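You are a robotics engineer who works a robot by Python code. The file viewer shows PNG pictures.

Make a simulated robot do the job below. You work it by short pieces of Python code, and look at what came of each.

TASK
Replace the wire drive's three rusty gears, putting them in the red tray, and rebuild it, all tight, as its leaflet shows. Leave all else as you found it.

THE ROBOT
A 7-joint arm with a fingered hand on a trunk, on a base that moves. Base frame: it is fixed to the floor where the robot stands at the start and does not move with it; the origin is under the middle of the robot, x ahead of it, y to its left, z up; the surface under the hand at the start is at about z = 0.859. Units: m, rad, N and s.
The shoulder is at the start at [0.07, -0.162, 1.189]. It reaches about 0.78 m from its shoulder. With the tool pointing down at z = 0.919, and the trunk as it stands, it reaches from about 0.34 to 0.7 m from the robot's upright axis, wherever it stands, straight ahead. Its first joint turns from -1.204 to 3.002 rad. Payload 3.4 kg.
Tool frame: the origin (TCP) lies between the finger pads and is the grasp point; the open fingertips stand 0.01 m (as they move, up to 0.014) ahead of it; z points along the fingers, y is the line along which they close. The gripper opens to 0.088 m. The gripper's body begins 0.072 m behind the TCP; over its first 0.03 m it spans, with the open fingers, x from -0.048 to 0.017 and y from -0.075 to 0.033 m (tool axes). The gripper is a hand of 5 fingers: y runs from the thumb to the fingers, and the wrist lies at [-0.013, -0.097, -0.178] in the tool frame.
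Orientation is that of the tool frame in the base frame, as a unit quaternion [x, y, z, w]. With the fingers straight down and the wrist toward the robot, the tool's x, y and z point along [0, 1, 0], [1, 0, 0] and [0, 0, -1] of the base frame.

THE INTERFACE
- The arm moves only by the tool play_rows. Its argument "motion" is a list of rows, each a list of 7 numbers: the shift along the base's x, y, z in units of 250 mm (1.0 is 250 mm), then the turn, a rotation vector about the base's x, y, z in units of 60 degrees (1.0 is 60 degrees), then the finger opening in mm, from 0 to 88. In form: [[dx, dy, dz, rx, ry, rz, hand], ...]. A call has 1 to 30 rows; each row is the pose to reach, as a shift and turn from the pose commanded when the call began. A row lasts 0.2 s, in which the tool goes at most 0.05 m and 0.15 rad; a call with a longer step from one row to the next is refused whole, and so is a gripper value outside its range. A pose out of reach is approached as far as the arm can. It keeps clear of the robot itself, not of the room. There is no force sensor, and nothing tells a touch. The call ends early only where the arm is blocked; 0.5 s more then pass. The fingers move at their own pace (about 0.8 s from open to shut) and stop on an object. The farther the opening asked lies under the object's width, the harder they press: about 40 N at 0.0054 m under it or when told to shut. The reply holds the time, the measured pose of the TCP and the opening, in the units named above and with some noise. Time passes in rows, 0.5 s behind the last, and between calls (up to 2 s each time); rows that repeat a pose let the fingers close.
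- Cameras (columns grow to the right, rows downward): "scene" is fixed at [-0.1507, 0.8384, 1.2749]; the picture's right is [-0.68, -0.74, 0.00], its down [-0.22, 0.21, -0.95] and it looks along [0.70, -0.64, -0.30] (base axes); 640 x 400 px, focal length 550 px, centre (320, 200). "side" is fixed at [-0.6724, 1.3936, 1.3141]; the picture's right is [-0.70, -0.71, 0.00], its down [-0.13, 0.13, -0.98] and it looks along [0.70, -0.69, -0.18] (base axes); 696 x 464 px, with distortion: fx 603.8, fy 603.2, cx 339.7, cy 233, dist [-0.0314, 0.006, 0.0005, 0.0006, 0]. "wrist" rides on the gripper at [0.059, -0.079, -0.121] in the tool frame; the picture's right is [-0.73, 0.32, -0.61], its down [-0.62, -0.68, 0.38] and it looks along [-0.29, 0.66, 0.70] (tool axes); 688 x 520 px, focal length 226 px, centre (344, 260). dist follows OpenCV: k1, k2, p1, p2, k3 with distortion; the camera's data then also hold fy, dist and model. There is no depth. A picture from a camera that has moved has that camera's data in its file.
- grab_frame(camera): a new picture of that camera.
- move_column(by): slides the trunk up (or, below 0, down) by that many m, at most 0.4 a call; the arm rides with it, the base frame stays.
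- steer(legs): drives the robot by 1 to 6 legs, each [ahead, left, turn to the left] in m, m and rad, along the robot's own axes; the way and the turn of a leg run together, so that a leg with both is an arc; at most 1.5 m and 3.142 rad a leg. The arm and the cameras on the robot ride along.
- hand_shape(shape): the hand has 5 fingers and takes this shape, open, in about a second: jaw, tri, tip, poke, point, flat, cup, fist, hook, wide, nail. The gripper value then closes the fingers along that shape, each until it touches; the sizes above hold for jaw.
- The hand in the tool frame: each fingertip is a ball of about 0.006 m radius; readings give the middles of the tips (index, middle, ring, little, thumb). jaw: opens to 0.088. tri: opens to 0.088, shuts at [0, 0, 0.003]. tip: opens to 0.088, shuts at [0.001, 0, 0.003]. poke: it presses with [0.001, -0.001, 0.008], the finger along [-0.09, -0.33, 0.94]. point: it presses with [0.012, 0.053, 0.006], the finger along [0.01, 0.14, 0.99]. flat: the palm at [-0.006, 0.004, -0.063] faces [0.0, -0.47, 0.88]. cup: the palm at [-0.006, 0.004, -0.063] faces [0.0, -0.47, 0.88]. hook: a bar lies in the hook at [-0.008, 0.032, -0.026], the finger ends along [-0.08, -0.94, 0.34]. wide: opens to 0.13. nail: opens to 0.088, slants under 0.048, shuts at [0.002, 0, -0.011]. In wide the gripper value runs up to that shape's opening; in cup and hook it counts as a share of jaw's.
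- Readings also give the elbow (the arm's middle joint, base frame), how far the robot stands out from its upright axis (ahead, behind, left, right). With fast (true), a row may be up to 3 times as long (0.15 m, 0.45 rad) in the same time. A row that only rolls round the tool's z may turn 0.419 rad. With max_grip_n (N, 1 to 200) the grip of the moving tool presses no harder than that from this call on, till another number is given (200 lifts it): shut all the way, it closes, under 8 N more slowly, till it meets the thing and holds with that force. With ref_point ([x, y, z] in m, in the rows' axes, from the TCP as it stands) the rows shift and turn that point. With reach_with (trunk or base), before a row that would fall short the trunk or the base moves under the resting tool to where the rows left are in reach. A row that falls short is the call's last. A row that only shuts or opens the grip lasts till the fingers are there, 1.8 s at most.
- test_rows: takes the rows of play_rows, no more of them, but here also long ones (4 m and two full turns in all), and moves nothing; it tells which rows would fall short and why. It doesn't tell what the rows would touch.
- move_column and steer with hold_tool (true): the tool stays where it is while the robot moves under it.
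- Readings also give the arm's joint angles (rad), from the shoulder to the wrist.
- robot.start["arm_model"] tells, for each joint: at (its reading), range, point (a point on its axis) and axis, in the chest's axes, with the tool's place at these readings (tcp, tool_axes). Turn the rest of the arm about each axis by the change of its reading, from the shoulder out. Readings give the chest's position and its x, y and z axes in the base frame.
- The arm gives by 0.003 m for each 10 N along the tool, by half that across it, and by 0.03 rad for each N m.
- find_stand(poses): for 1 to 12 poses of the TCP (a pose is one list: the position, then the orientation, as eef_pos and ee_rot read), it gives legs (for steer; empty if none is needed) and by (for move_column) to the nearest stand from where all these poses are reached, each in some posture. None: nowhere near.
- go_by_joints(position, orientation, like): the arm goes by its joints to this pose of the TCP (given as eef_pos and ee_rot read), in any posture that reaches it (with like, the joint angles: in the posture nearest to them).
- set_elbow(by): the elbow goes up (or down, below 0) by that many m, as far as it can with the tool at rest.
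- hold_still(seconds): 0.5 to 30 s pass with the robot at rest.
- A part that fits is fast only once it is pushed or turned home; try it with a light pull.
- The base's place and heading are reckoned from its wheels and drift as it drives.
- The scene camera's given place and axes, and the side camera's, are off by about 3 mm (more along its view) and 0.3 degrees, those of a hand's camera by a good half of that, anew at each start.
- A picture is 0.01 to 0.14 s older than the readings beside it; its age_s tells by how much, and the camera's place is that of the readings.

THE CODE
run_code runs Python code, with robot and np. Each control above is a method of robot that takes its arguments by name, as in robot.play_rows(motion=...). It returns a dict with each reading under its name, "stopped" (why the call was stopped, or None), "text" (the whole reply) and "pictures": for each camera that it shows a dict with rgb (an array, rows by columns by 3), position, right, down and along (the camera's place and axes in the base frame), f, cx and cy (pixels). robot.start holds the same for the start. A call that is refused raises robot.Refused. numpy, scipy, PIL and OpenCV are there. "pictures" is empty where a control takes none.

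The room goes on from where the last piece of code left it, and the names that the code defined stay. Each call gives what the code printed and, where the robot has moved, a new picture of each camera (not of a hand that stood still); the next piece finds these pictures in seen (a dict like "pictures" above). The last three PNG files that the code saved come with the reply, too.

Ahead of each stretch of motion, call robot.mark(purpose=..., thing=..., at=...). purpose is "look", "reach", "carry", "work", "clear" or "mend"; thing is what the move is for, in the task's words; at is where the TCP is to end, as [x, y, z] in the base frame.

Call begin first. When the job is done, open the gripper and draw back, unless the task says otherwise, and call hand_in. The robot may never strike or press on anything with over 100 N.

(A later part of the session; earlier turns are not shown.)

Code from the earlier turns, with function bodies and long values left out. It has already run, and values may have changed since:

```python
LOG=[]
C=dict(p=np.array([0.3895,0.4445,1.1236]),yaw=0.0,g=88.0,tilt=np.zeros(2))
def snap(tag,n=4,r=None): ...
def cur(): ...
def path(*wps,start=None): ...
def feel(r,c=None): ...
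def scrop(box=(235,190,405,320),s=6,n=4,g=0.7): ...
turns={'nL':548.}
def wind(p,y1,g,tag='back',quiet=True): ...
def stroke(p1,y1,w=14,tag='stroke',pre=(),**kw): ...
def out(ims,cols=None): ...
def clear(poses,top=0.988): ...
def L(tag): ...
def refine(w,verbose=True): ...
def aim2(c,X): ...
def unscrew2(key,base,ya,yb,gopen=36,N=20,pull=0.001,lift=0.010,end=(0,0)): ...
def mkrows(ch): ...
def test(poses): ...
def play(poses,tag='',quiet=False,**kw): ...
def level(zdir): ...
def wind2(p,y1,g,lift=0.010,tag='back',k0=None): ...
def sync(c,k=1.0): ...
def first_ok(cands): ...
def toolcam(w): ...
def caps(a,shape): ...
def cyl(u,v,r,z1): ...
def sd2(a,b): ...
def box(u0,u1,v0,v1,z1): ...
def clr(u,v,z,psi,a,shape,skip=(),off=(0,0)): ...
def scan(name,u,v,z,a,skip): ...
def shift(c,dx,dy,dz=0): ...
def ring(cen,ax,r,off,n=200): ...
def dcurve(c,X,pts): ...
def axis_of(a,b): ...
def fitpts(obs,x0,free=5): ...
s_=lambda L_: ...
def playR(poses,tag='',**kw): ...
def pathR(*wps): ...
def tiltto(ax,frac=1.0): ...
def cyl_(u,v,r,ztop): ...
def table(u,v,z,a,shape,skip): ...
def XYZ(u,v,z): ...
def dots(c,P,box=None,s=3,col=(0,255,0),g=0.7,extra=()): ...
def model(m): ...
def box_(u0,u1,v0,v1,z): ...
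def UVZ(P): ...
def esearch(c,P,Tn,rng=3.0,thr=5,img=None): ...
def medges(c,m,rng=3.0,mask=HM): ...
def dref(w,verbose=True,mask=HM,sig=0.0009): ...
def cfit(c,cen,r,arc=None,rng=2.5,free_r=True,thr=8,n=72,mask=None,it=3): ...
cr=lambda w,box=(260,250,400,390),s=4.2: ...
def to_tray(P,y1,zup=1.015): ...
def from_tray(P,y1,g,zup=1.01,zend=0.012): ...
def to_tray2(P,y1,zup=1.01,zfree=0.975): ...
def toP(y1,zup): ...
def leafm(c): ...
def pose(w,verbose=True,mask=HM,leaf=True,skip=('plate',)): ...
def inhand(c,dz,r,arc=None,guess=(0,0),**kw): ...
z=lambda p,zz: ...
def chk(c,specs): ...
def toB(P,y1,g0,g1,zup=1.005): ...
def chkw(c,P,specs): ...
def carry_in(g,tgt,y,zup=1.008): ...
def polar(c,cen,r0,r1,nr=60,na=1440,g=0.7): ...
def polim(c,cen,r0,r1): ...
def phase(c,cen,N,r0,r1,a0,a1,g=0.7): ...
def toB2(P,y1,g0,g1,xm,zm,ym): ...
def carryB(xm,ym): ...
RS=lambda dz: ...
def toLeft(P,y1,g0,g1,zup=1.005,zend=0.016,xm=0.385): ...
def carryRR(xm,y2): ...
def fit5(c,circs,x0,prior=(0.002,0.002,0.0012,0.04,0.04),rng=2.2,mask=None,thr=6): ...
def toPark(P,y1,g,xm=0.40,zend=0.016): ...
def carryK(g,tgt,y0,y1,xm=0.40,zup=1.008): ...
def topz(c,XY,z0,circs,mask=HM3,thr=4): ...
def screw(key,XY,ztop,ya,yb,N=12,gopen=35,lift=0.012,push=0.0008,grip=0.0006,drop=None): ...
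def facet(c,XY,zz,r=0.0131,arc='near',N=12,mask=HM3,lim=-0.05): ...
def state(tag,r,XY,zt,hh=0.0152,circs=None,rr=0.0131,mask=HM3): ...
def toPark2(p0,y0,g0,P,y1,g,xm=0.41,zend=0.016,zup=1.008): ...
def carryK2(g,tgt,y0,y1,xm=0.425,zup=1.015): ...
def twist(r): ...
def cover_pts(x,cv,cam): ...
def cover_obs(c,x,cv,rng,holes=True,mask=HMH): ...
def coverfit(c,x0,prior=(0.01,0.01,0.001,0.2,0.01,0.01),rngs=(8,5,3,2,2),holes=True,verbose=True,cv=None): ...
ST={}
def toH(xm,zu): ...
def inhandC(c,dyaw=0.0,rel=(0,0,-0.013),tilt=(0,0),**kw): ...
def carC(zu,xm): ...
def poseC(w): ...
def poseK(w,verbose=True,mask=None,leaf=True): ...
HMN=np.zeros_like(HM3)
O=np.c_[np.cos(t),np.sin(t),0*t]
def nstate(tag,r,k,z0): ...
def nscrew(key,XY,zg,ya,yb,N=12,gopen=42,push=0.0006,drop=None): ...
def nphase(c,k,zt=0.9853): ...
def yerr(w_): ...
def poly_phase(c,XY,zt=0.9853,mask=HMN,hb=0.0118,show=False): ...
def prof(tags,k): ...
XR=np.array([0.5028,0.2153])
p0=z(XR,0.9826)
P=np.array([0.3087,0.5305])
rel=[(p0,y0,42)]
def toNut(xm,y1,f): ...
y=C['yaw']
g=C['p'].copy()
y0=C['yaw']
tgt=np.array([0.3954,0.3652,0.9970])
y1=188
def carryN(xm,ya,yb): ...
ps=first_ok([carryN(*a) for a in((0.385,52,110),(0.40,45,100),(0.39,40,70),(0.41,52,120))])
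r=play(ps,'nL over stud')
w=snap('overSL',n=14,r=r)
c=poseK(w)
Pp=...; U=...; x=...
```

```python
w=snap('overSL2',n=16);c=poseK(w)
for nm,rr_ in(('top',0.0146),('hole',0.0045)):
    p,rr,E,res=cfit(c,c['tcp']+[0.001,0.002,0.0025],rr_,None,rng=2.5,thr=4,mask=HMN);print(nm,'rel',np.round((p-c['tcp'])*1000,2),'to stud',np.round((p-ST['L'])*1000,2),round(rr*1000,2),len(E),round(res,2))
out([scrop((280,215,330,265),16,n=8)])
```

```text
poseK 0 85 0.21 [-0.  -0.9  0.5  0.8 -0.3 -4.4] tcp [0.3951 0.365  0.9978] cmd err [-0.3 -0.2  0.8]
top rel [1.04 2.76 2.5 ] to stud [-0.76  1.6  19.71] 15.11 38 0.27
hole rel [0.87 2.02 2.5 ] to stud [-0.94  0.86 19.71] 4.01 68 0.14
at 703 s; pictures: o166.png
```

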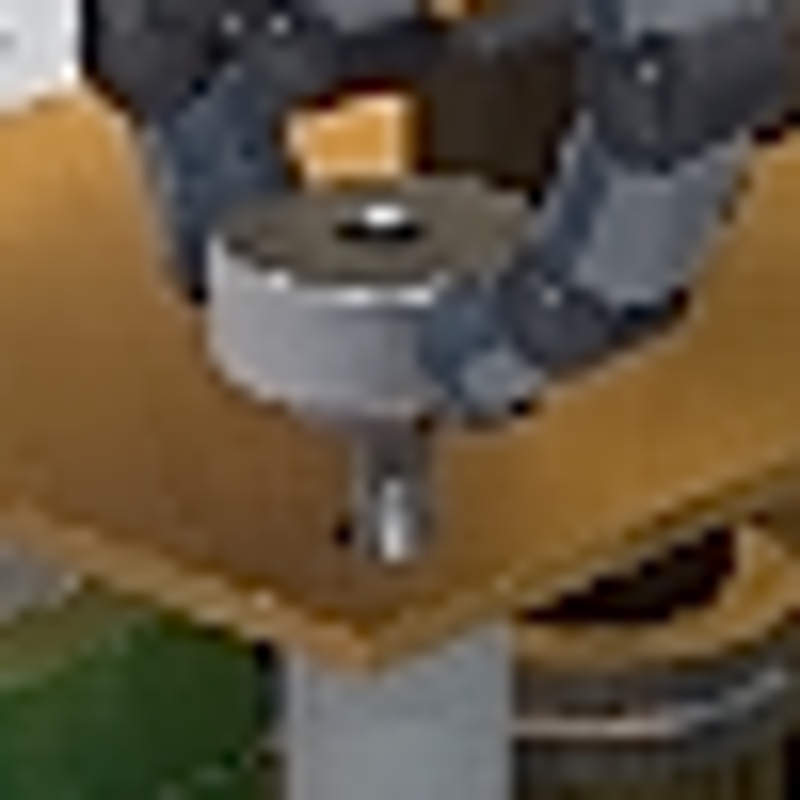

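```python
q=np.array([0.3961,0.3644,0.9878]);y=C['yaw']
robot.mark(purpose='work',thing='left thumb nut',at=[float(x) for x in q])
ps=[(z(q,0.9955),y,0),(z(q,0.9935),y-3,0),(z(q,0.9915),y-8,0),(z(q,0.9894),y-14,0),(q,y-20,0)]
print(test(ps));r=play(ps,'nL on');feel(r);turns['nL_in']=20
w,c,zz,Pp,U=nstate('nL0',r,'L',0.991)
out([dots(c,Pp,(280,260,390,370),7,extra=[(U,(255,0,0))]),scrop((280,215,330,265),15.4,n=8)])
```

```text
None
nL on t=704.6 pos=[0.3968 0.3633 0.9884] err(mm)=[ 0.7 -1.1  0.6] yaw=167.9/168.0 tilt=[0.27 0.22] w=19.4 stop=None
    tips [[8.3, 14.5, 2.6], [-7.3, 17.2, 3.4], [-1.1, -17.5, 2.4]] q [1.97, 0.211, -2.302, 1.555, -0.447, 1.29, 0.981] trunk 0.257
   felt centre tool(mm) [-2.21  0.21] dia 23.5 world [0.397  0.3655 0.9856]
   poseK 0 51 0.09 [ 0.7 -1.   0.1  0.7  0.1 -3.8] tcp [0.3953 0.3642 0.9883] cmd err [-0.8 -0.2  0.5]
   nL0: top 0.9903 rel tcp 1.9 facet (3.6, 0.17, 0.18, 123) yaw err 0.09 twist 1.6
at 705 s; pictures: scene, wrist, side, o167.png
```

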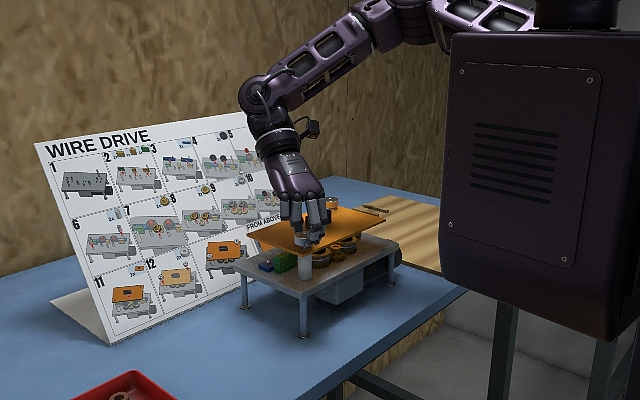

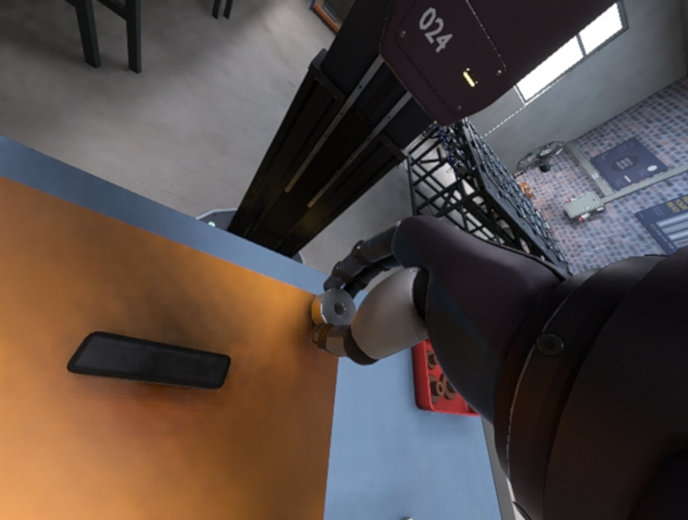

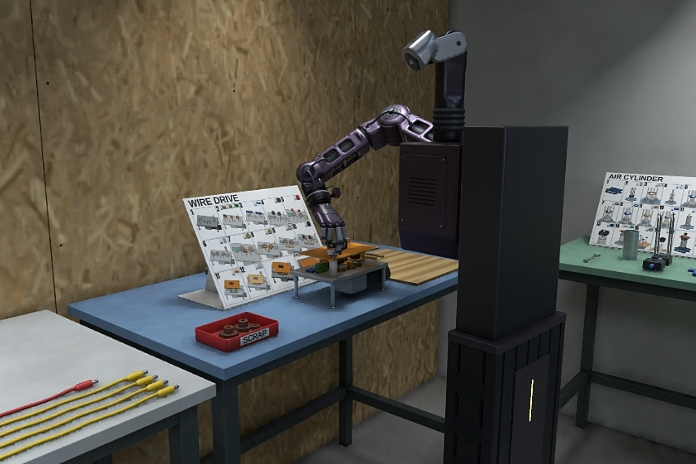

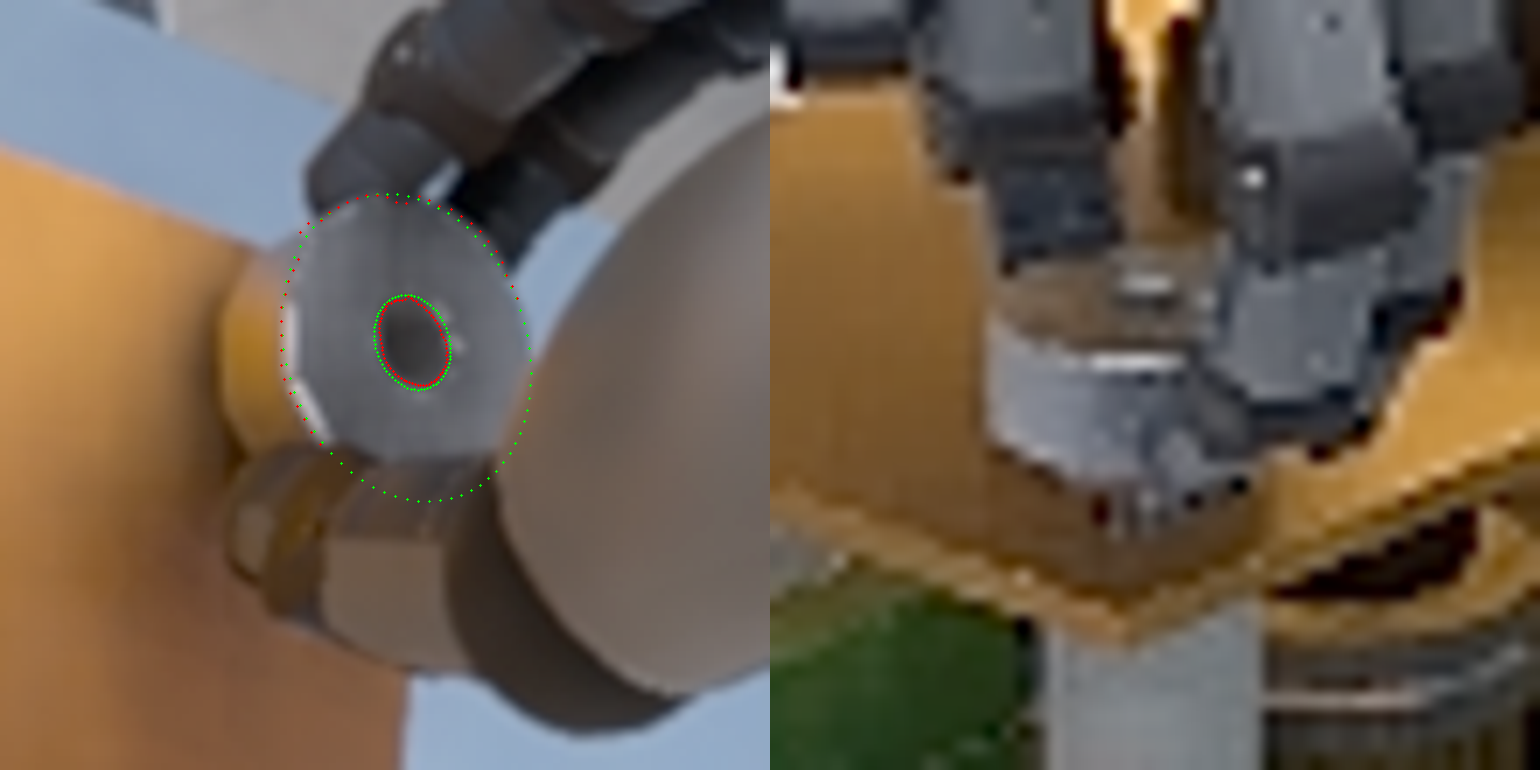

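```python
XL=np.array([0.3968,0.3661])
q=z(XL,0.9866)
robot.mark(purpose='work',thing='left thumb nut',at=[float(x) for x in q])
r=stroke(q,-70,tag='nL first',max_grip_n=10);turns['nL_in']+=238;feel(r)
w,c,zz,Pp,U=nstate('nL1',r,'L',0.9895);print('   yerr',yerr(w));z1=zz
if zz<0.9905 and twist(r)<4:
    r=nscrew('nL_in',XL,0.9874,192,-70)
    w,c,zz,Pp,U=nstate('nL2',r,'L',0.9886);print('   yerr',yerr(w))
out([cr(w_,(280,260,390,370),6) for w_ in LOG[-2:]])
```

```text
stroke test 14 row 7, 8, 9, 10, 11, 12, 13, 14, 15, 16, 17 (row 7: joint 3, 7 at its end (1 is at the shoulder); short by 0.001 m and 0.087 rad; another posture of the arm reaches the last pose; with reach_with the robot looks for a place from which the rows are in reach)
stroke test 12 row 9, 10, 11, 12, 13, 14, 15, 16, 17, 18, 19, 20 (row 9: joint 3, 7 at its end (1 is at the shoulder); short by 0.002 m and 0.244 rad; another posture of the arm reaches the last pose; with reach_with the robot looks for a place from which the rows are in reach)
stroke test 10 row 10, 11, 12, 13, 14, 15, 16, 17, 18, 19, 20, 21, 22, 23, 24 (row 10: joint 3, 7 at its end (1 is at the shoulder); short by 0.002 m and 0.105 rad; another posture of the arm reaches the last pose; with reach_with the robot looks for a place from which the rows are in reach)
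stroke test 16 row 7, 8, 9, 10, 11, 12, 13, 14, 15 (row 7: joint 3, 7 at its end (1 is at the shoulder); short by 0.003 m and 0.314 rad; another posture of the arm reaches the last pose; with reach_with the robot looks for a place from which the rows are in reach)
Traceback (most recent call last):
  File "code215", line 4, in <module>
    r=stroke(q,-70,tag='nL first',max_grip_n=10);turns['nL_in']+=238;feel(r)
  File "code28", line 16, in stroke
    raise Short('stroke')
Short: stroke
at 705 s; pictures: scene, wrist, side
```

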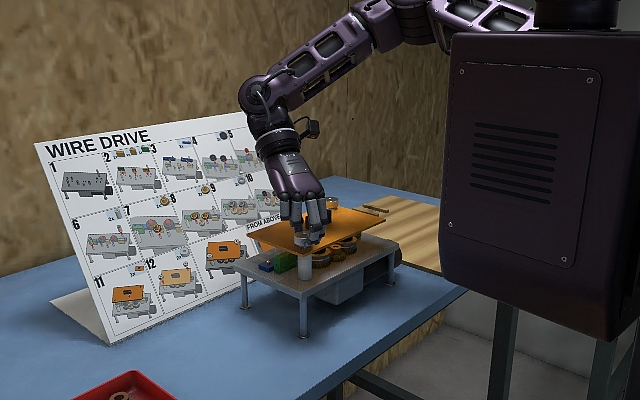

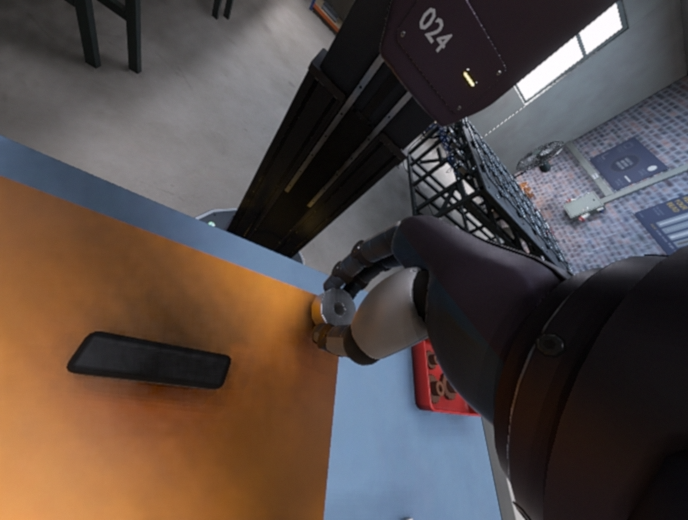

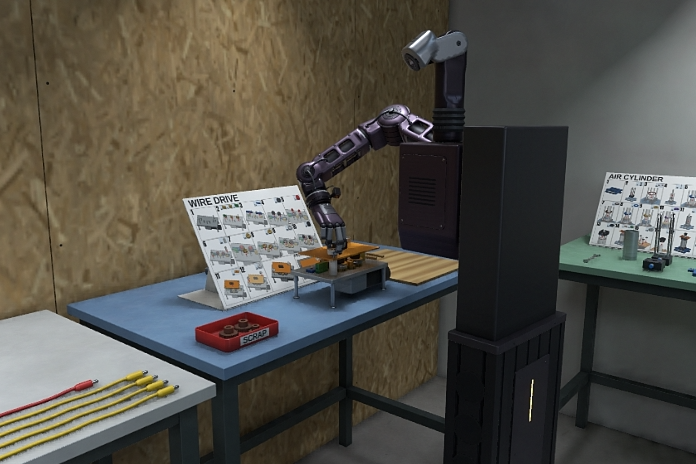

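```python
for w_ in LOG:
    if 'read' in w_ and w_['tag'] in('gripL','turnL1','turnL2','backL','turnL3','turnL5','kL1','kL5a','kL6_51','nL0','overSL','turnKL1'): print(w_['tag'],w_['cmd'][1],w_['read']['joint angles'])
print([ (j['range']) for j in robot.start['arm_model']['joints']] if 'joints' in robot.start['arm_model'] else robot.start['arm_model'])
print(C['last']['text'])
for ww in(8.3,6):
    for y1 in(-70,0,60,75,85):
        ps=path((q,y1,0,1,ww))
        if len(ps)<=30: print(ww,y1,(test(ps) or 'ok')[:140])
```

```text
gripL -78.0 [2.14, -0.087, -2.262, 1.895, 1.923, -1.412, 2.993]
turnL1 -18.0 [2.199, 0.099, -2.278, 2.316, 1.19, -1.208, 2.546]
turnL2 205.0 [2.101, -0.084, -2.496, 1.506, 2.735, -1.408, -2.754]
backL -70.0 [2.138, -0.059, -2.234, 1.957, 1.826, -1.41, 2.946]
turnL3 195.0 [2.07, 0.003, -2.449, 1.504, 2.731, -1.403, -2.609]
turnL5 195.0 [2.063, 0.014, -2.421, 1.51, 2.717, -1.401, -2.574]
turnKL1 117.0 [1.656, 0.707, -1.864, 1.752, 2.224, -1.035, -1.248]
kL1 -72.0 [2.117, 0.026, -2.36, 1.967, 1.744, -1.342, 2.913]
kL5a 10.0 [1.784, 0.675, -2.018, 2.367, 0.78, -1.264, 1.731]
kL6_51 51.0 [1.834, 0.829, -2.096, 2.232, 1.052, -0.661, 0.764]
overSL 188.0 [2.03, 0.077, -2.368, 1.513, -0.443, 1.403, 0.696]
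nL0 168.0 [1.97, 0.211, -2.302, 1.555, -0.447, 1.29, 0.981]
{'at': [2.23315, 0.21188, -1.75266, 2.13035, 1.48911, -1.41005, 1.92335], 'range': [[-1.15192, 2.96706], [-0.40143, 2.56563], [-2.56563, 2.56563], [0.03491, 2.51327], [-2.86234, 2.86234], [-1.41372, 1.41372], [-3.00197, 3.00197]], 'point': [[0.0693, -0.0942, 0.0001], [0.0693, -0.1608, 0.0002], [0.1407, -0.1802, 0.0559], [0.3152, -0.1982, 0.1856], [0.3232, -0.1113, 0.1721], [0.2919, 0.0531, 0.113], [0.325, 0.0531, 0.0691]], 'axis': [[0.0, -1.0, 0.0007], [0.6154, -0.0006, -0.7882], [0.7706, -0.2099, 0.6018], [-0.5753, 0.1775, 0.7985], [-0.1765, 0.9263, -0.333], [0.7491, 0.3459, 0.565], [0.602, 0.0005, -0.7985]], 'slides': [False, False, False, False, False, False, False], 'tcp': [0.3888, 0.0658, -0.0648], 'tool_axes': [[-0.0007, 1.0, 0.0001], [1.0, 0.0007, 0.0003], [0.0003, 0.0001, -1.0]]}
time: 704.6
eef_pos: [0.3968, 0.3633, 0.9884]
ee_rot: [-0.629, 0.778, 0.0, -0.003]
width: 0.0194
shape: tri
fingertips: [[0.0083, 0.0145, 0.0026], [-0.0073, 0.0172, 0.0034], [-0.0207, -0.0029, -0.0548], [-0.0307, -0.0055, -0.0595], [-0.0011, -0.0175, 0.0024]]
joint angles: [1.97, 0.211, -2.302, 1.555, -0.447, 1.29, 0.981]
elbow: [0.3566, 0.1734, 1.298]
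joints allow a turn about the tool's z of: [1.396, -4.363]
trunk travel left (down, up): [-0.683, 0.257]
robot x, y, heading: [-0.0012, 0.3815, 0.002]
stands out: [0.556, 0.261, 0.261, 0.278]
chest position: [-0.0004, 0.3803, 1.1951]
chest axes: [[1.0, -0.0012, -0.0007], [0.0012, 1.0, 0.001], [0.0007, -0.001, 1.0]]
8.3 -70 row 12, 13, 14, 15, 16, 17, 18, 19, 20, 21, 22, 23, 24, 25, 26, 27, 28, 29 (row 12: joint 3, 7 at its end (1 is at the shoulder); short by 0
8.3 0 row 12, 13, 14, 15, 16, 17, 18, 19, 20, 21 (row 12: joint 3, 7 at its end (1 is at the shoulder); short by 0.001 m and 0.052 rad; another po
8.3 60 row 13, 14 (row 13: joint 3, 7 at its end (1 is at the shoulder); short by 0.001 m and 0.122 rad; another posture of the arm reaches the las
8.3 75 ok
8.3 85 ok
6 0 row 16, 17, 18, 19, 20, 21, 22, 23, 24, 25, 26, 27, 28 (row 16: joint 3, 7 at its end (1 is at the shoulder); short by 0.001 m and 0.052 rad
6 60 row 16, 17, 18 (row 16: joint 3, 7 at its end (1 is at the shoulder); short by 0.001 m and 0.052 rad; another posture of the arm reaches the
6 75 ok
6 85 ok
at 705 s; pictures: scene, wrist, side
```

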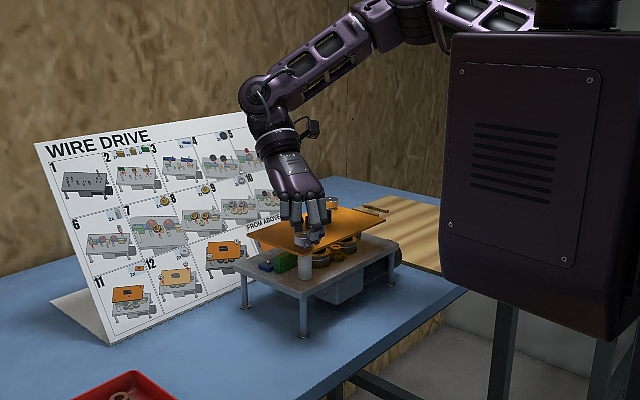

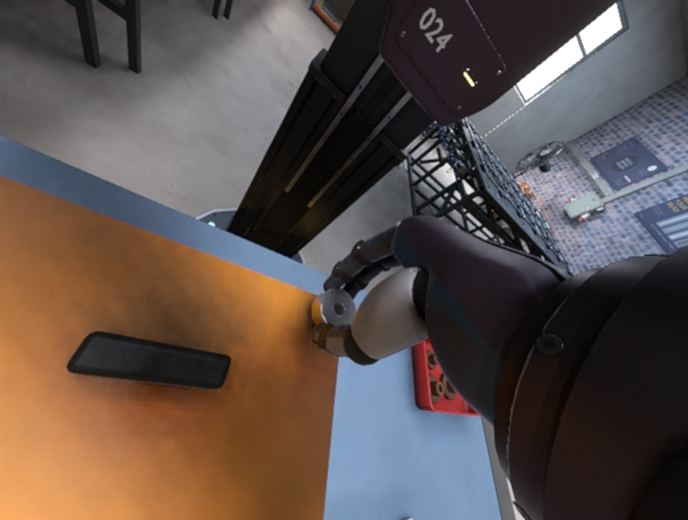

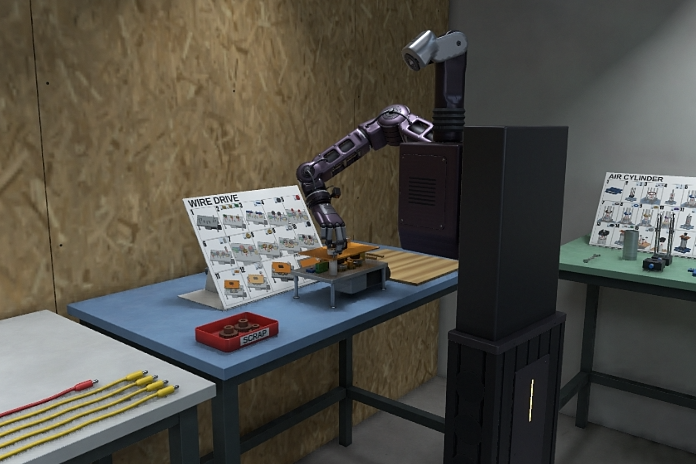

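```python
def rawtest(ps):
    return robot.test_rows(motion=mkrows(ps))
for ymax in(250,290,330,360,390,405):
    st=cur();ps=path((q,80,0,1,30));n1=len(ps);ps+=path((q,ymax,42,1,14),start=ps[-1])
    try:
        t=rawtest(ps).get('would fall short');print(ymax,n1,len(ps),(t or 'ok')[:200])
    except Exception as e: print(ymax,'refused',e)
print(clear([(q,y,42) for y in range(80,410,10)],0.96))
```

```text
250 3 16 ok
290 3 18 ok
330 3 21 ok
360 3 23 ok
390 3 26 ok
405 3 27 ok
{'drive': 0.044, 'tray': 0.236, 'leaf': 0.136}
at 705 s; pictures: scene, wrist, side
```

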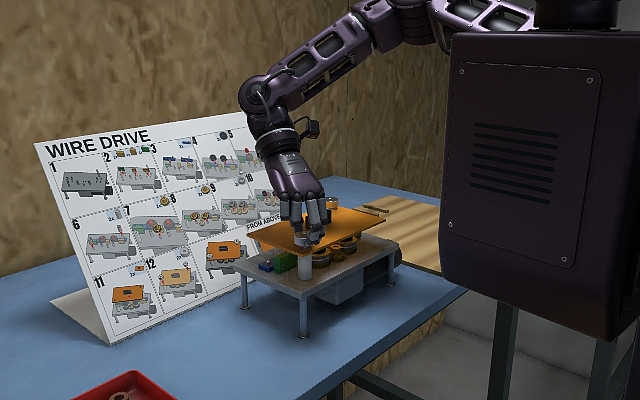

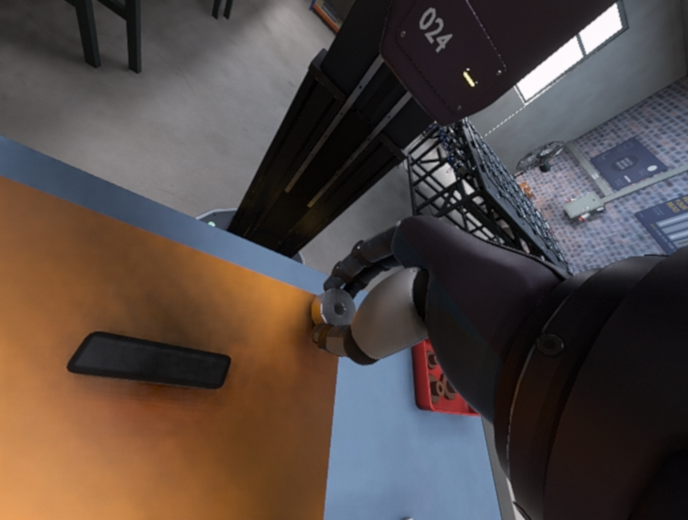

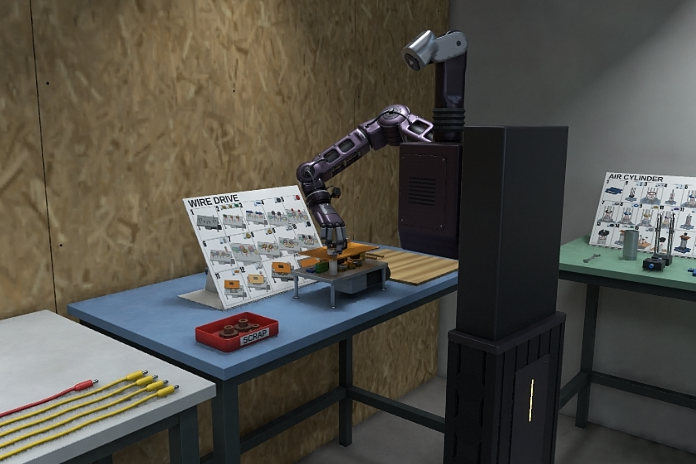

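```python
q=z(XL,0.9870)
robot.mark(purpose='work',thing='left thumb nut',at=[float(x) for x in q])
r=stroke(q,86,tag='nL first',max_grip_n=10);turns['nL_in']+=82;feel(r)
w,c,zz,Pp,U=nstate('nL1',r,'L',0.990);print('   yerr',yerr(w))
r=wind(z(XL,0.9880),385,42,quiet=False);print(r['elbow'])
w,c,zz,Pp,U=nstate('nL1open',r,'L',0.990);print('   yerr',yerr(w))
out([cr(w_,(280,260,390,370),6) for w_ in LOG[-2:]])
```

```text
nL first t=706.6 pos=[0.3963 0.3664 0.9885] err(mm)=[-0.5  0.3  1.5] yaw=85.6/86.0 tilt=[ 0.34 -0.01] w=19.9 stop=None
    tips [[7.5, 15.0, 4.5], [-7.8, 17.0, 2.6], [1.9, -18.4, 2.0]] q [2.194, 0.461, -2.515, 2.087, -0.524, 0.234, 2.194] trunk 0.257
   felt centre tool(mm) [-2.31 -0.52] dia 24.7 world [0.3985 0.3657 0.9855]
   poseK 0 40 0.33 [ 0.1  0.6  0.8  0.1 -1.  -2.2] tcp [0.3956 0.366  0.9874] cmd err [-1.2 -0.1  0.4]
   nL1: top 0.9888 rel tcp 1.4 facet (4.6, 0.12, 0.26, 138) yaw err -0.43 twist -2.0
   yerr -0.54
back t=711.4 pos=[0.3968 0.3658 0.9876] err(mm)=[ 0.  -0.3 -0.4] yaw=385.2/385.0 tilt=[ 0.04 -0.16] w=42.7 stop=None
    tips [[6.4, 26.5, 2.8], [-5.9, 27.6, 3.4], [0.7, -27.7, 2.3]] q [2.054, 0.471, -2.243, 2.396, -2.363, 0.969, -1.339] trunk 0.257
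[0.3287, 0.1017, 1.3146]
   poseK 237 53 0.43 [-0.6 -0.3 -0.7 -0.4  0.3 -0.2] tcp [0.3962 0.3656 0.9883] cmd err [-0.6 -0.5  0.3]
   nL1open: top 0.9894 rel tcp 1.1 facet (5.4, 0.22, 0.16, 137) yaw err 0.08 twist -0.4
   yerr 0.1
at 711 s; pictures: scene, wrist, side, o168.png
```

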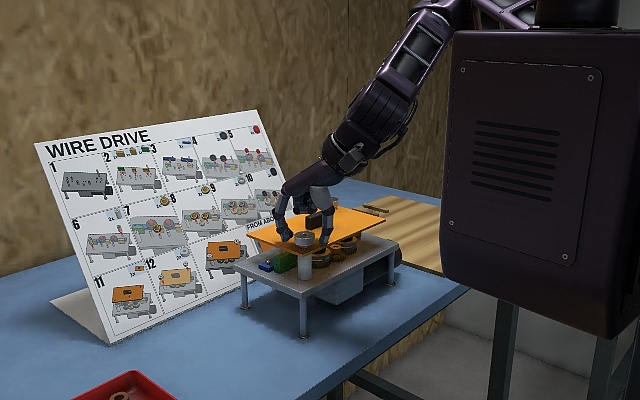

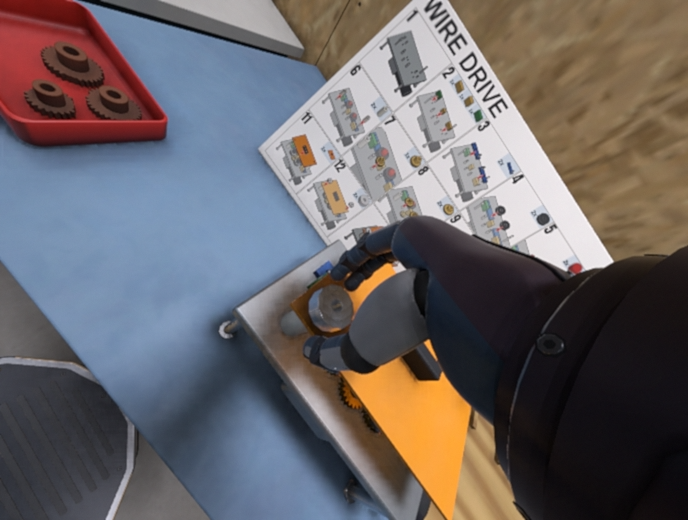

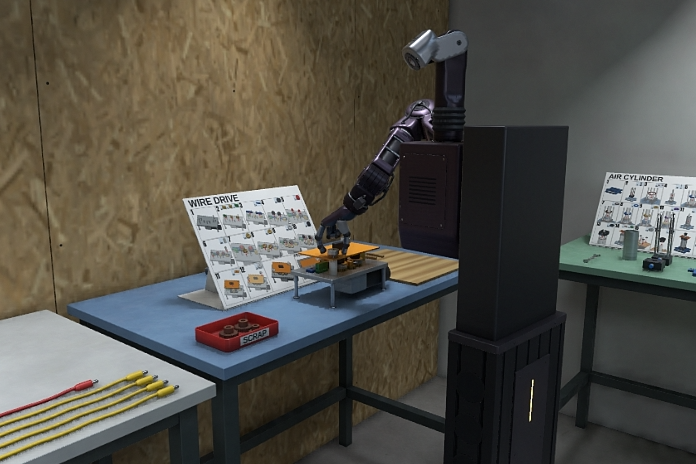

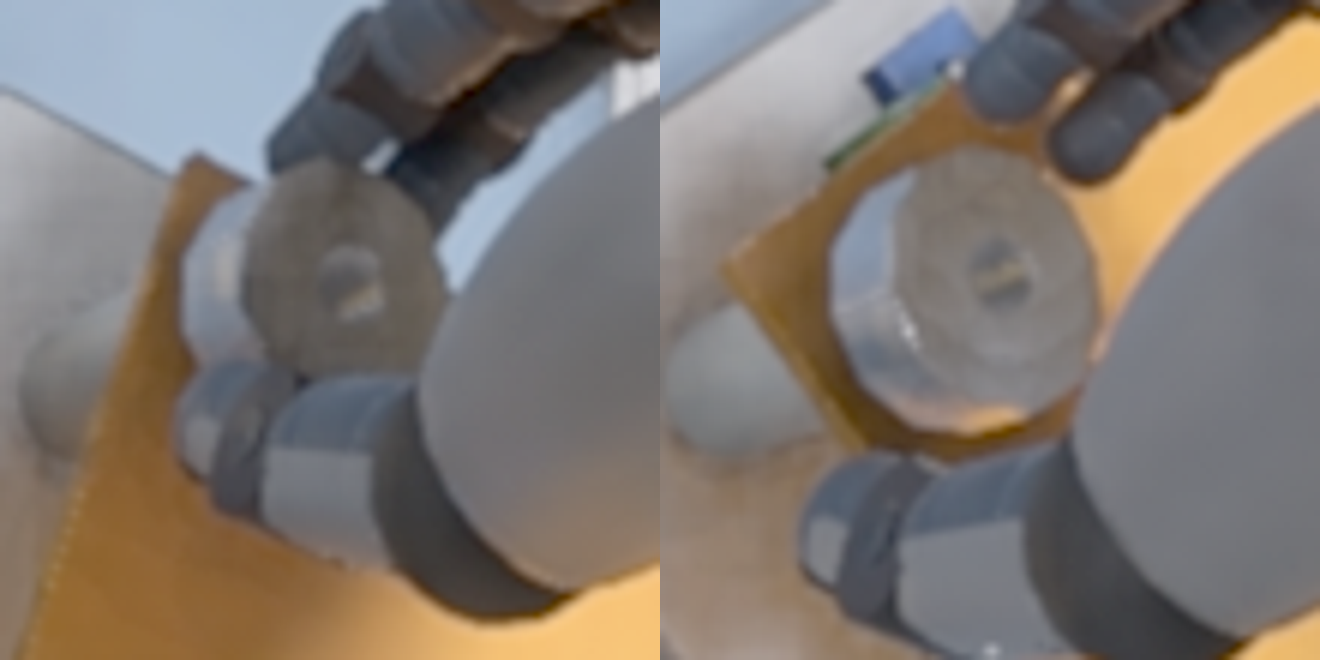

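```python
robot.mark(purpose='work',thing='left thumb nut',at=[0.3968,0.3661,0.9853])
p=z(XL,0.9878)
r=stroke(p-[0,0,0.0016],88,pre=[(p,385,0)],max_grip_n=12,tag='nL +297');turns['nL_in']+=297
w,c,zz,Pp,U=nstate('nL2',r,'L',0.988);print('   yerr',yerr(w))
if twist(r)<4 and zz<0.9886:
    r=nscrew('nL_in',XL,0.9868,395,88)
    w,c,zz,Pp,U=nstate('nL3',r,'L',0.987);print('   yerr',yerr(w))
print(turns['nL_in'])
out([cr(w_,(280,260,390,370),6) for w_ in LOG[-2:]])
```

```text
nL +297 t=717.0 pos=[0.3985 0.3664 0.9859] err(mm)=[ 1.7  0.3 -0.3] yaw=87.5/88.0 tilt=[0.58 0.1 ] w=21.4 stop=None
    tips [[8.2, 15.8, 2.7], [-7.3, 15.3, 2.4], [0.3, -18.9, 1.8]] q [2.178, 0.459, -2.508, 2.066, -0.485, 0.262, 2.124] trunk 0.257
   poseK 0 39 0.25 [ 0.   0.4  0.5  0.1 -1.  -1.4] tcp [0.3979 0.3658 0.986 ] cmd err [ 1.1 -0.3 -0.2]
   nL2: top 0.9884 rel tcp 2.4 facet (16.9, 0.29, 0.2, 144) yaw err -0.30 twist 0.2
   yerr -0.39
nL_in +307 t=727.5 pos=[0.3972 0.3648 0.9843] err(mm)=[ 0.4 -1.3 -0.8] yaw=87.7/88.0 tilt=[ 0.45 -0.24] w=21.2 stop=None
    tips [[7.2, 15.4, 2.6], [-7.6, 15.4, 2.8], [-0.1, -18.1, 1.6]] q [2.173, 0.464, -2.505, 2.068, -0.494, 0.26, 2.124] trunk 0.257
   felt centre tool(mm) [-0.2  -0.53] dia 23.1 world [0.3974 0.3643 0.982 ]
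   poseK 0 39 0.24 [ 0.2  0.7  0.8  0.1 -1.  -1.7] tcp [0.398  0.3657 0.9846] cmd err [ 1.2 -0.4 -0.5]
   nL3: top 0.9871 rel tcp 2.5 facet (10.9, 0.06, 0.16, 139) yaw err -0.26 twist -0.1
   yerr -0.35
706
at 728 s; pictures: scene, wrist, side, o169.png
```

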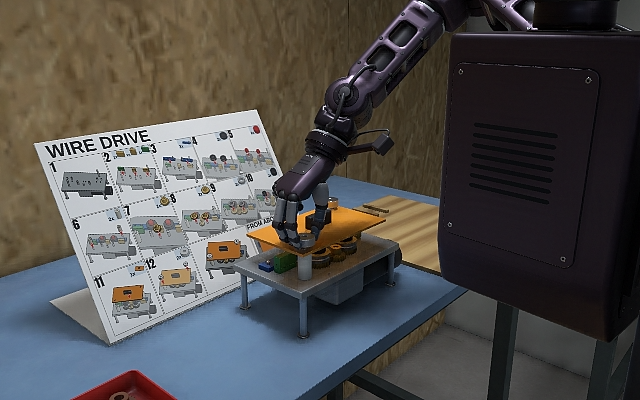

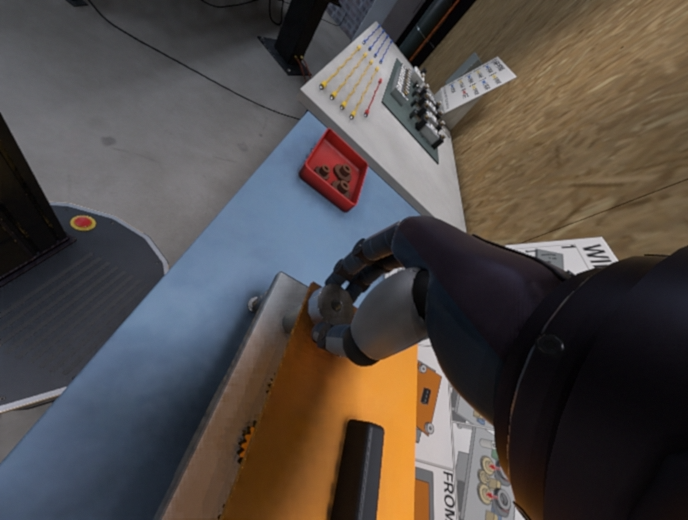

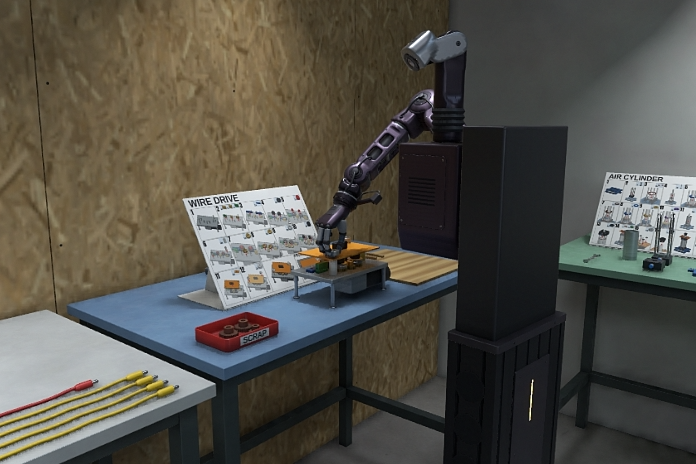

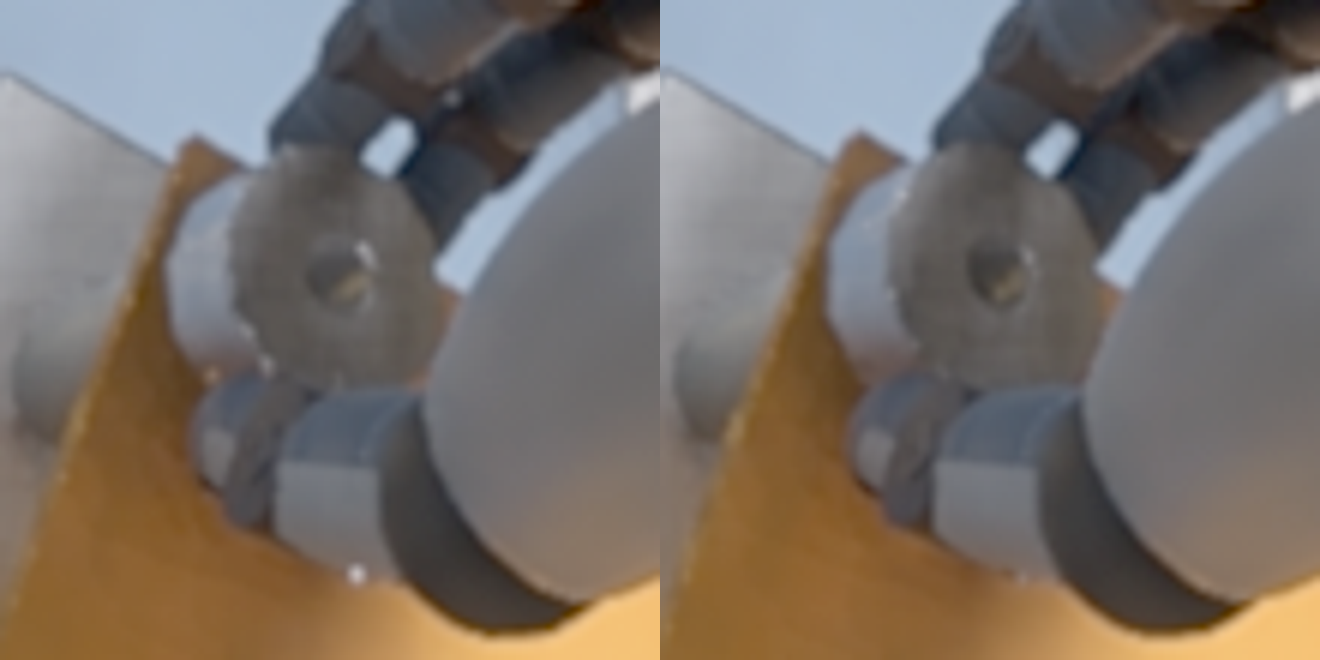

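```python
robot.mark(purpose='work',thing='left thumb nut',at=[0.3968,0.3661,0.983])
for tag,zg,z0 in(('nL4',0.9857,0.986),('nL5',0.9846,0.985)):
    r=nscrew('nL_in',XL,zg,395,88,push=0.0004)
    w,c,zz,Pp,U=nstate(tag,r,'L',z0);print('   yerr',yerr(w))
    if twist(r)>=4: break
print(turns['nL_in'])
out([cr(w_,(280,260,390,370),6) for w_ in LOG[-2:]])
```

```text
nL_in +307 t=738.0 pos=[0.3963 0.3663 0.9839] err(mm)=[-0.5  0.2 -0.3] yaw=87.6/88.0 tilt=[0.35 0.11] w=22.8 stop=None
    tips [[7.9, 15.0, 4.0], [-6.0, 16.5, 3.3], [-0.7, -18.7, 2.3]] q [2.169, 0.461, -2.508, 2.072, -0.51, 0.253, 2.138] trunk 0.257
   felt centre tool(mm) [-0.83 -0.72] dia 24.0 world [0.3971 0.3655 0.9807]
   poseK 0 40 0.27 [-0.8  0.   0.2  0.1 -3.4 -4.2] tcp [0.3959 0.3656 0.9843] cmd err [-0.9 -0.5  0.1]
   nL4: top 0.9858 rel tcp 1.5 facet (13.3, 0.1, 0.17, 135) yaw err -0.11 twist 1.7
   yerr -0.36
nL_in +307 t=749.1 pos=[0.3963 0.3651 0.9839] err(mm)=[-0.5 -1.   0.8] yaw=87.5/88.0 tilt=[0.23 0.22] w=22.7 stop=None
    tips [[7.4, 16.6, 2.4], [-8.4, 17.3, 3.4], [-0.3, -18.0, 2.3]] q [2.168, 0.461, -2.508, 2.073, -0.527, 0.248, 2.155] trunk 0.257
   felt centre tool(mm) [-1.23  0.36] dia 24.8 world [0.3975 0.3654 0.9812]
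   poseK 0 42 0.34 [-0.6  0.   0.2  0.1 -2.3 -3.3] tcp [0.3963 0.3663 0.9826] cmd err [-0.5  0.2 -0.6]
   nL5: top 0.9850 rel tcp 2.4 facet (1.6, 0.22, 0.2, 140) yaw err -0.35 twist -0.2
   yerr -0.53
1320
at 749 s; pictures: scene, wrist, side, o170.png
```

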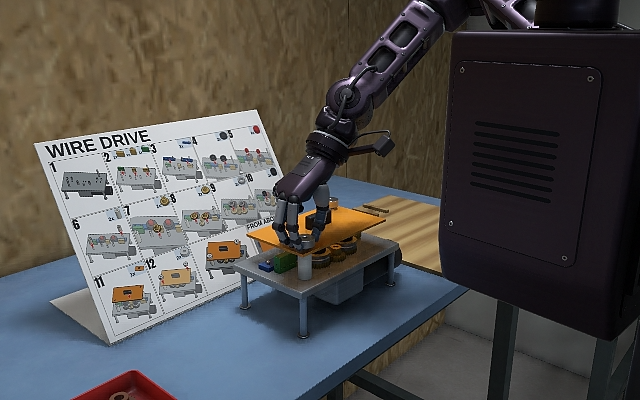

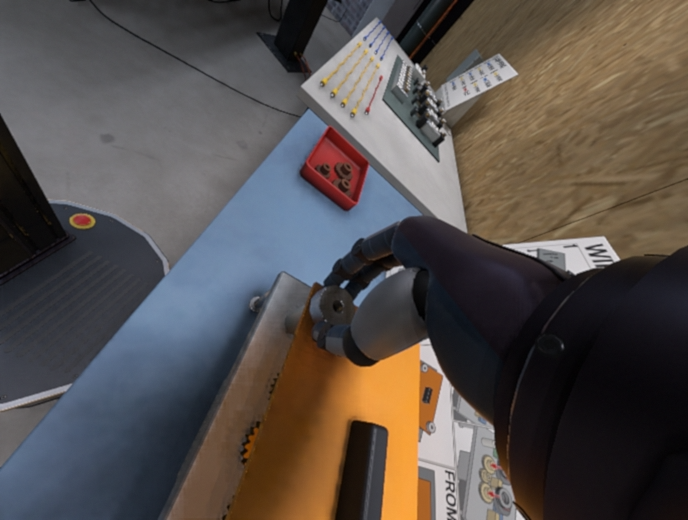

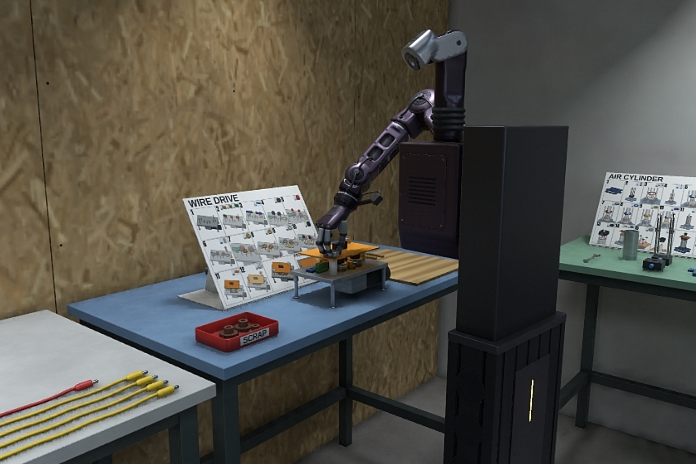

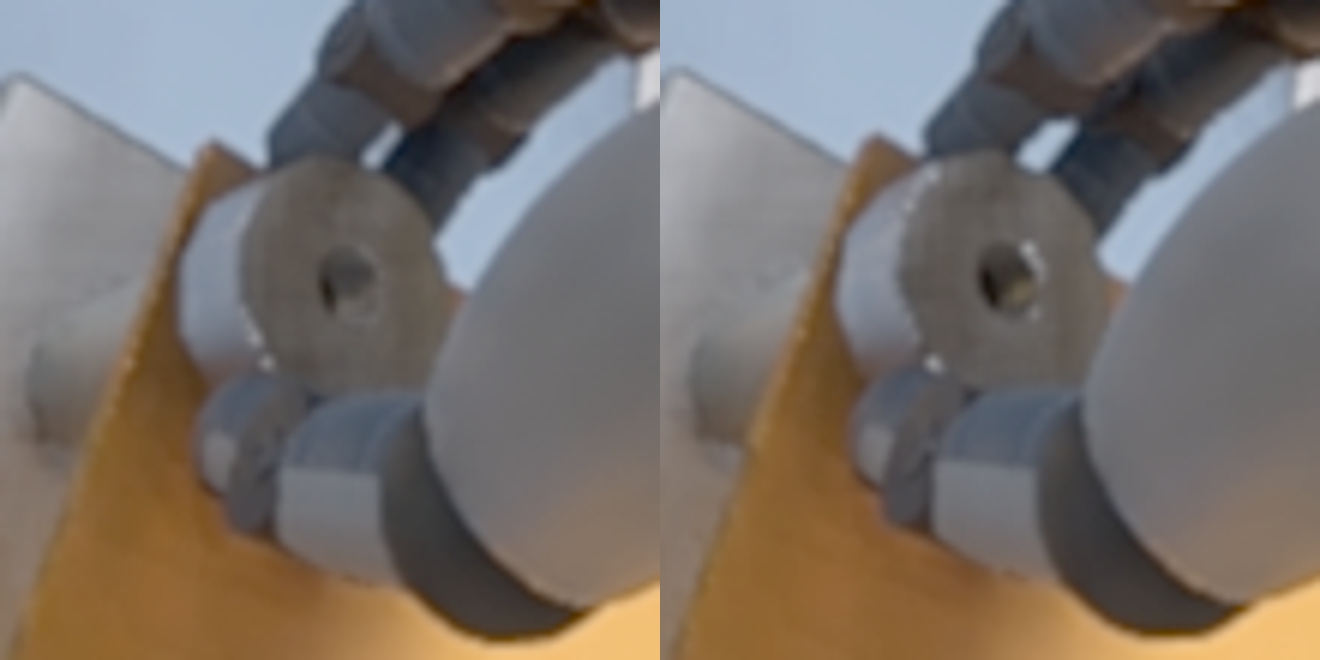

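```python
robot.mark(purpose='work',thing='left thumb nut',at=[0.3968,0.3661,0.9826])
n0=len(LOG)
r=wind(z(XL,0.9833),395,42)
pre=[(z(XL,0.9833),395,0)]
for yy,zq in((285,0.9829),(240,0.9827),(195,0.9826),(150,0.9825),(105,0.9824)):
    y0=C['yaw'];r=stroke(z(XL,zq),yy,w=12,pre=pre,max_grip_n=20,tag=f'nL {yy}');pre=[];turns['nL_in']+=y0-yy
    w,c,zz,Pp,U=nstate(f'nL6_{yy}',r,'L',0.985);nphase(c,'L');ye=yerr(w);print('   yerr',ye)
    if twist(r)>=5 or ye>0.45 or np.linalg.norm(np.array(r['eef_pos'][:2])-XL)>0.004: break
print(turns['nL_in'])
prof([w_['tag'] for w_ in LOG[n0-1:]],'L')
out([cr(w_,(280,260,390,370),3.2) for w_ in LOG[n0:]])
```

```text
nL 285 t=757.2 pos=[0.3962 0.3654 0.9823] err(mm)=[-0.6 -0.7 -0.6] yaw=284.6/285.0 tilt=[-0.18 -0.37] w=19.1 stop=None
    tips [[10.0, 15.4, 2.9], [-8.1, 15.1, 2.5], [-0.7, -16.6, 2.2]] q [2.114, -0.073, -2.255, 1.922, -1.279, 1.41, -0.143] trunk 0.257
   poseK 149 97 0.49 [ 0.6  1.7  0.6  6.4 -1.4  1.1] tcp [0.3956 0.3655 0.9823] cmd err [-1.2 -0.6 -0.6]
   nL6_285: top 0.9853 rel tcp 3.0 facet (20.2, 0.12, 0.17, 148) yaw err -0.30 twist 1.7
   phase [(19.7, 0.2, 0.14, 141), (18.2, 0.18, 0.06, 69)] [0.3963 0.3662 0.9853] 0.0148
   yerr -0.51
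nL 240 t=758.3 pos=[0.3968 0.3671 0.9845] err(mm)=[0.  1.  1.8] yaw=239.5/240.0 tilt=[-0.11  0.03] w=18.3 stop=None
    tips [[6.6, 15.6, 5.1], [-6.8, 14.5, 3.2], [0.3, -17.3, 1.8]] q [2.115, -0.152, -2.423, 1.616, -0.73, 1.412, 0.101] trunk 0.257
   poseK 0 125 0.19 [-0.4 -0.3  1.4  6.4 -1.5 -2. ] tcp [0.3955 0.3662 0.9821] cmd err [-1.3  0.1 -0.6]
   nL6_240: top 0.9853 rel tcp 3.1 facet (2.0, 0.16, 0.14, 153) yaw err -0.15 twist -0.4
   phase [(2.5, 0.16, 0.12, 154), (7.0, 0.13, 0.23, 72)] [0.3972 0.3661 0.9853] 0.0147
   yerr -0.48
nL 195 t=759.6 pos=[0.3971 0.3662 0.9844] err(mm)=[0.3 0.1 1.8] yaw=194.9/195.0 tilt=[-0.04  0.32] w=17.8 stop=None
    tips [[6.6, 15.6, 5.1], [-6.7, 16.1, 2.7], [-3.3, -17.2, 1.7]] q [2.019, 0.017, -2.402, 1.492, -0.469, 1.41, 0.59] trunk 0.257
   poseK 0 88 0.22 [-0.4 -0.6 -0.2  1.5 -0.5 -3.4] tcp [0.3962 0.3661 0.9832] cmd err [-0.6 -0.   0.6]
   nL6_195: top 0.9862 rel tcp 3.0 facet (23.7, 0.16, 0.2, 142) yaw err 0.19 twist 3.2
   phase [(25.1, 0.13, 0.22, 146), (25.1, 0.52, 0.57, 62)] [0.396  0.3661 0.9853] 0.0151
   yerr -0.01
nL 150 t=761.0 pos=[0.3968 0.3661 0.9841] err(mm)=[0.  0.  1.6] yaw=150.4/150.0 tilt=[0.24 0.27] w=16.7 stop=None
    tips [[7.5, 14.8, 4.4], [-6.7, 16.1, 2.7], [-6.0, -16.7, 1.5]] q [1.941, 0.314, -2.264, 1.627, -0.463, 1.129, 1.234] trunk 0.257
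   poseK 0 47 0.15 [ 0.1 -1.7 -0.2  0.6 -0.  -0.5] tcp [0.3961 0.3668 0.9824] cmd err [-0.7  0.7 -0.1]
   nL6_150: top 0.9853 rel tcp 2.9 facet (25.3, 0.19, 0.23, 135) yaw err 0.43 twist 6.4
   phase [(26.7, 0.15, 0.22, 146), (12.9, 0.48, 0.3, 72)] [0.3959 0.3662 0.9853] 0.0146
   yerr 0.39
1565.0
at 761 s; pictures: scene, wrist, side, prof.png, o171.png
```

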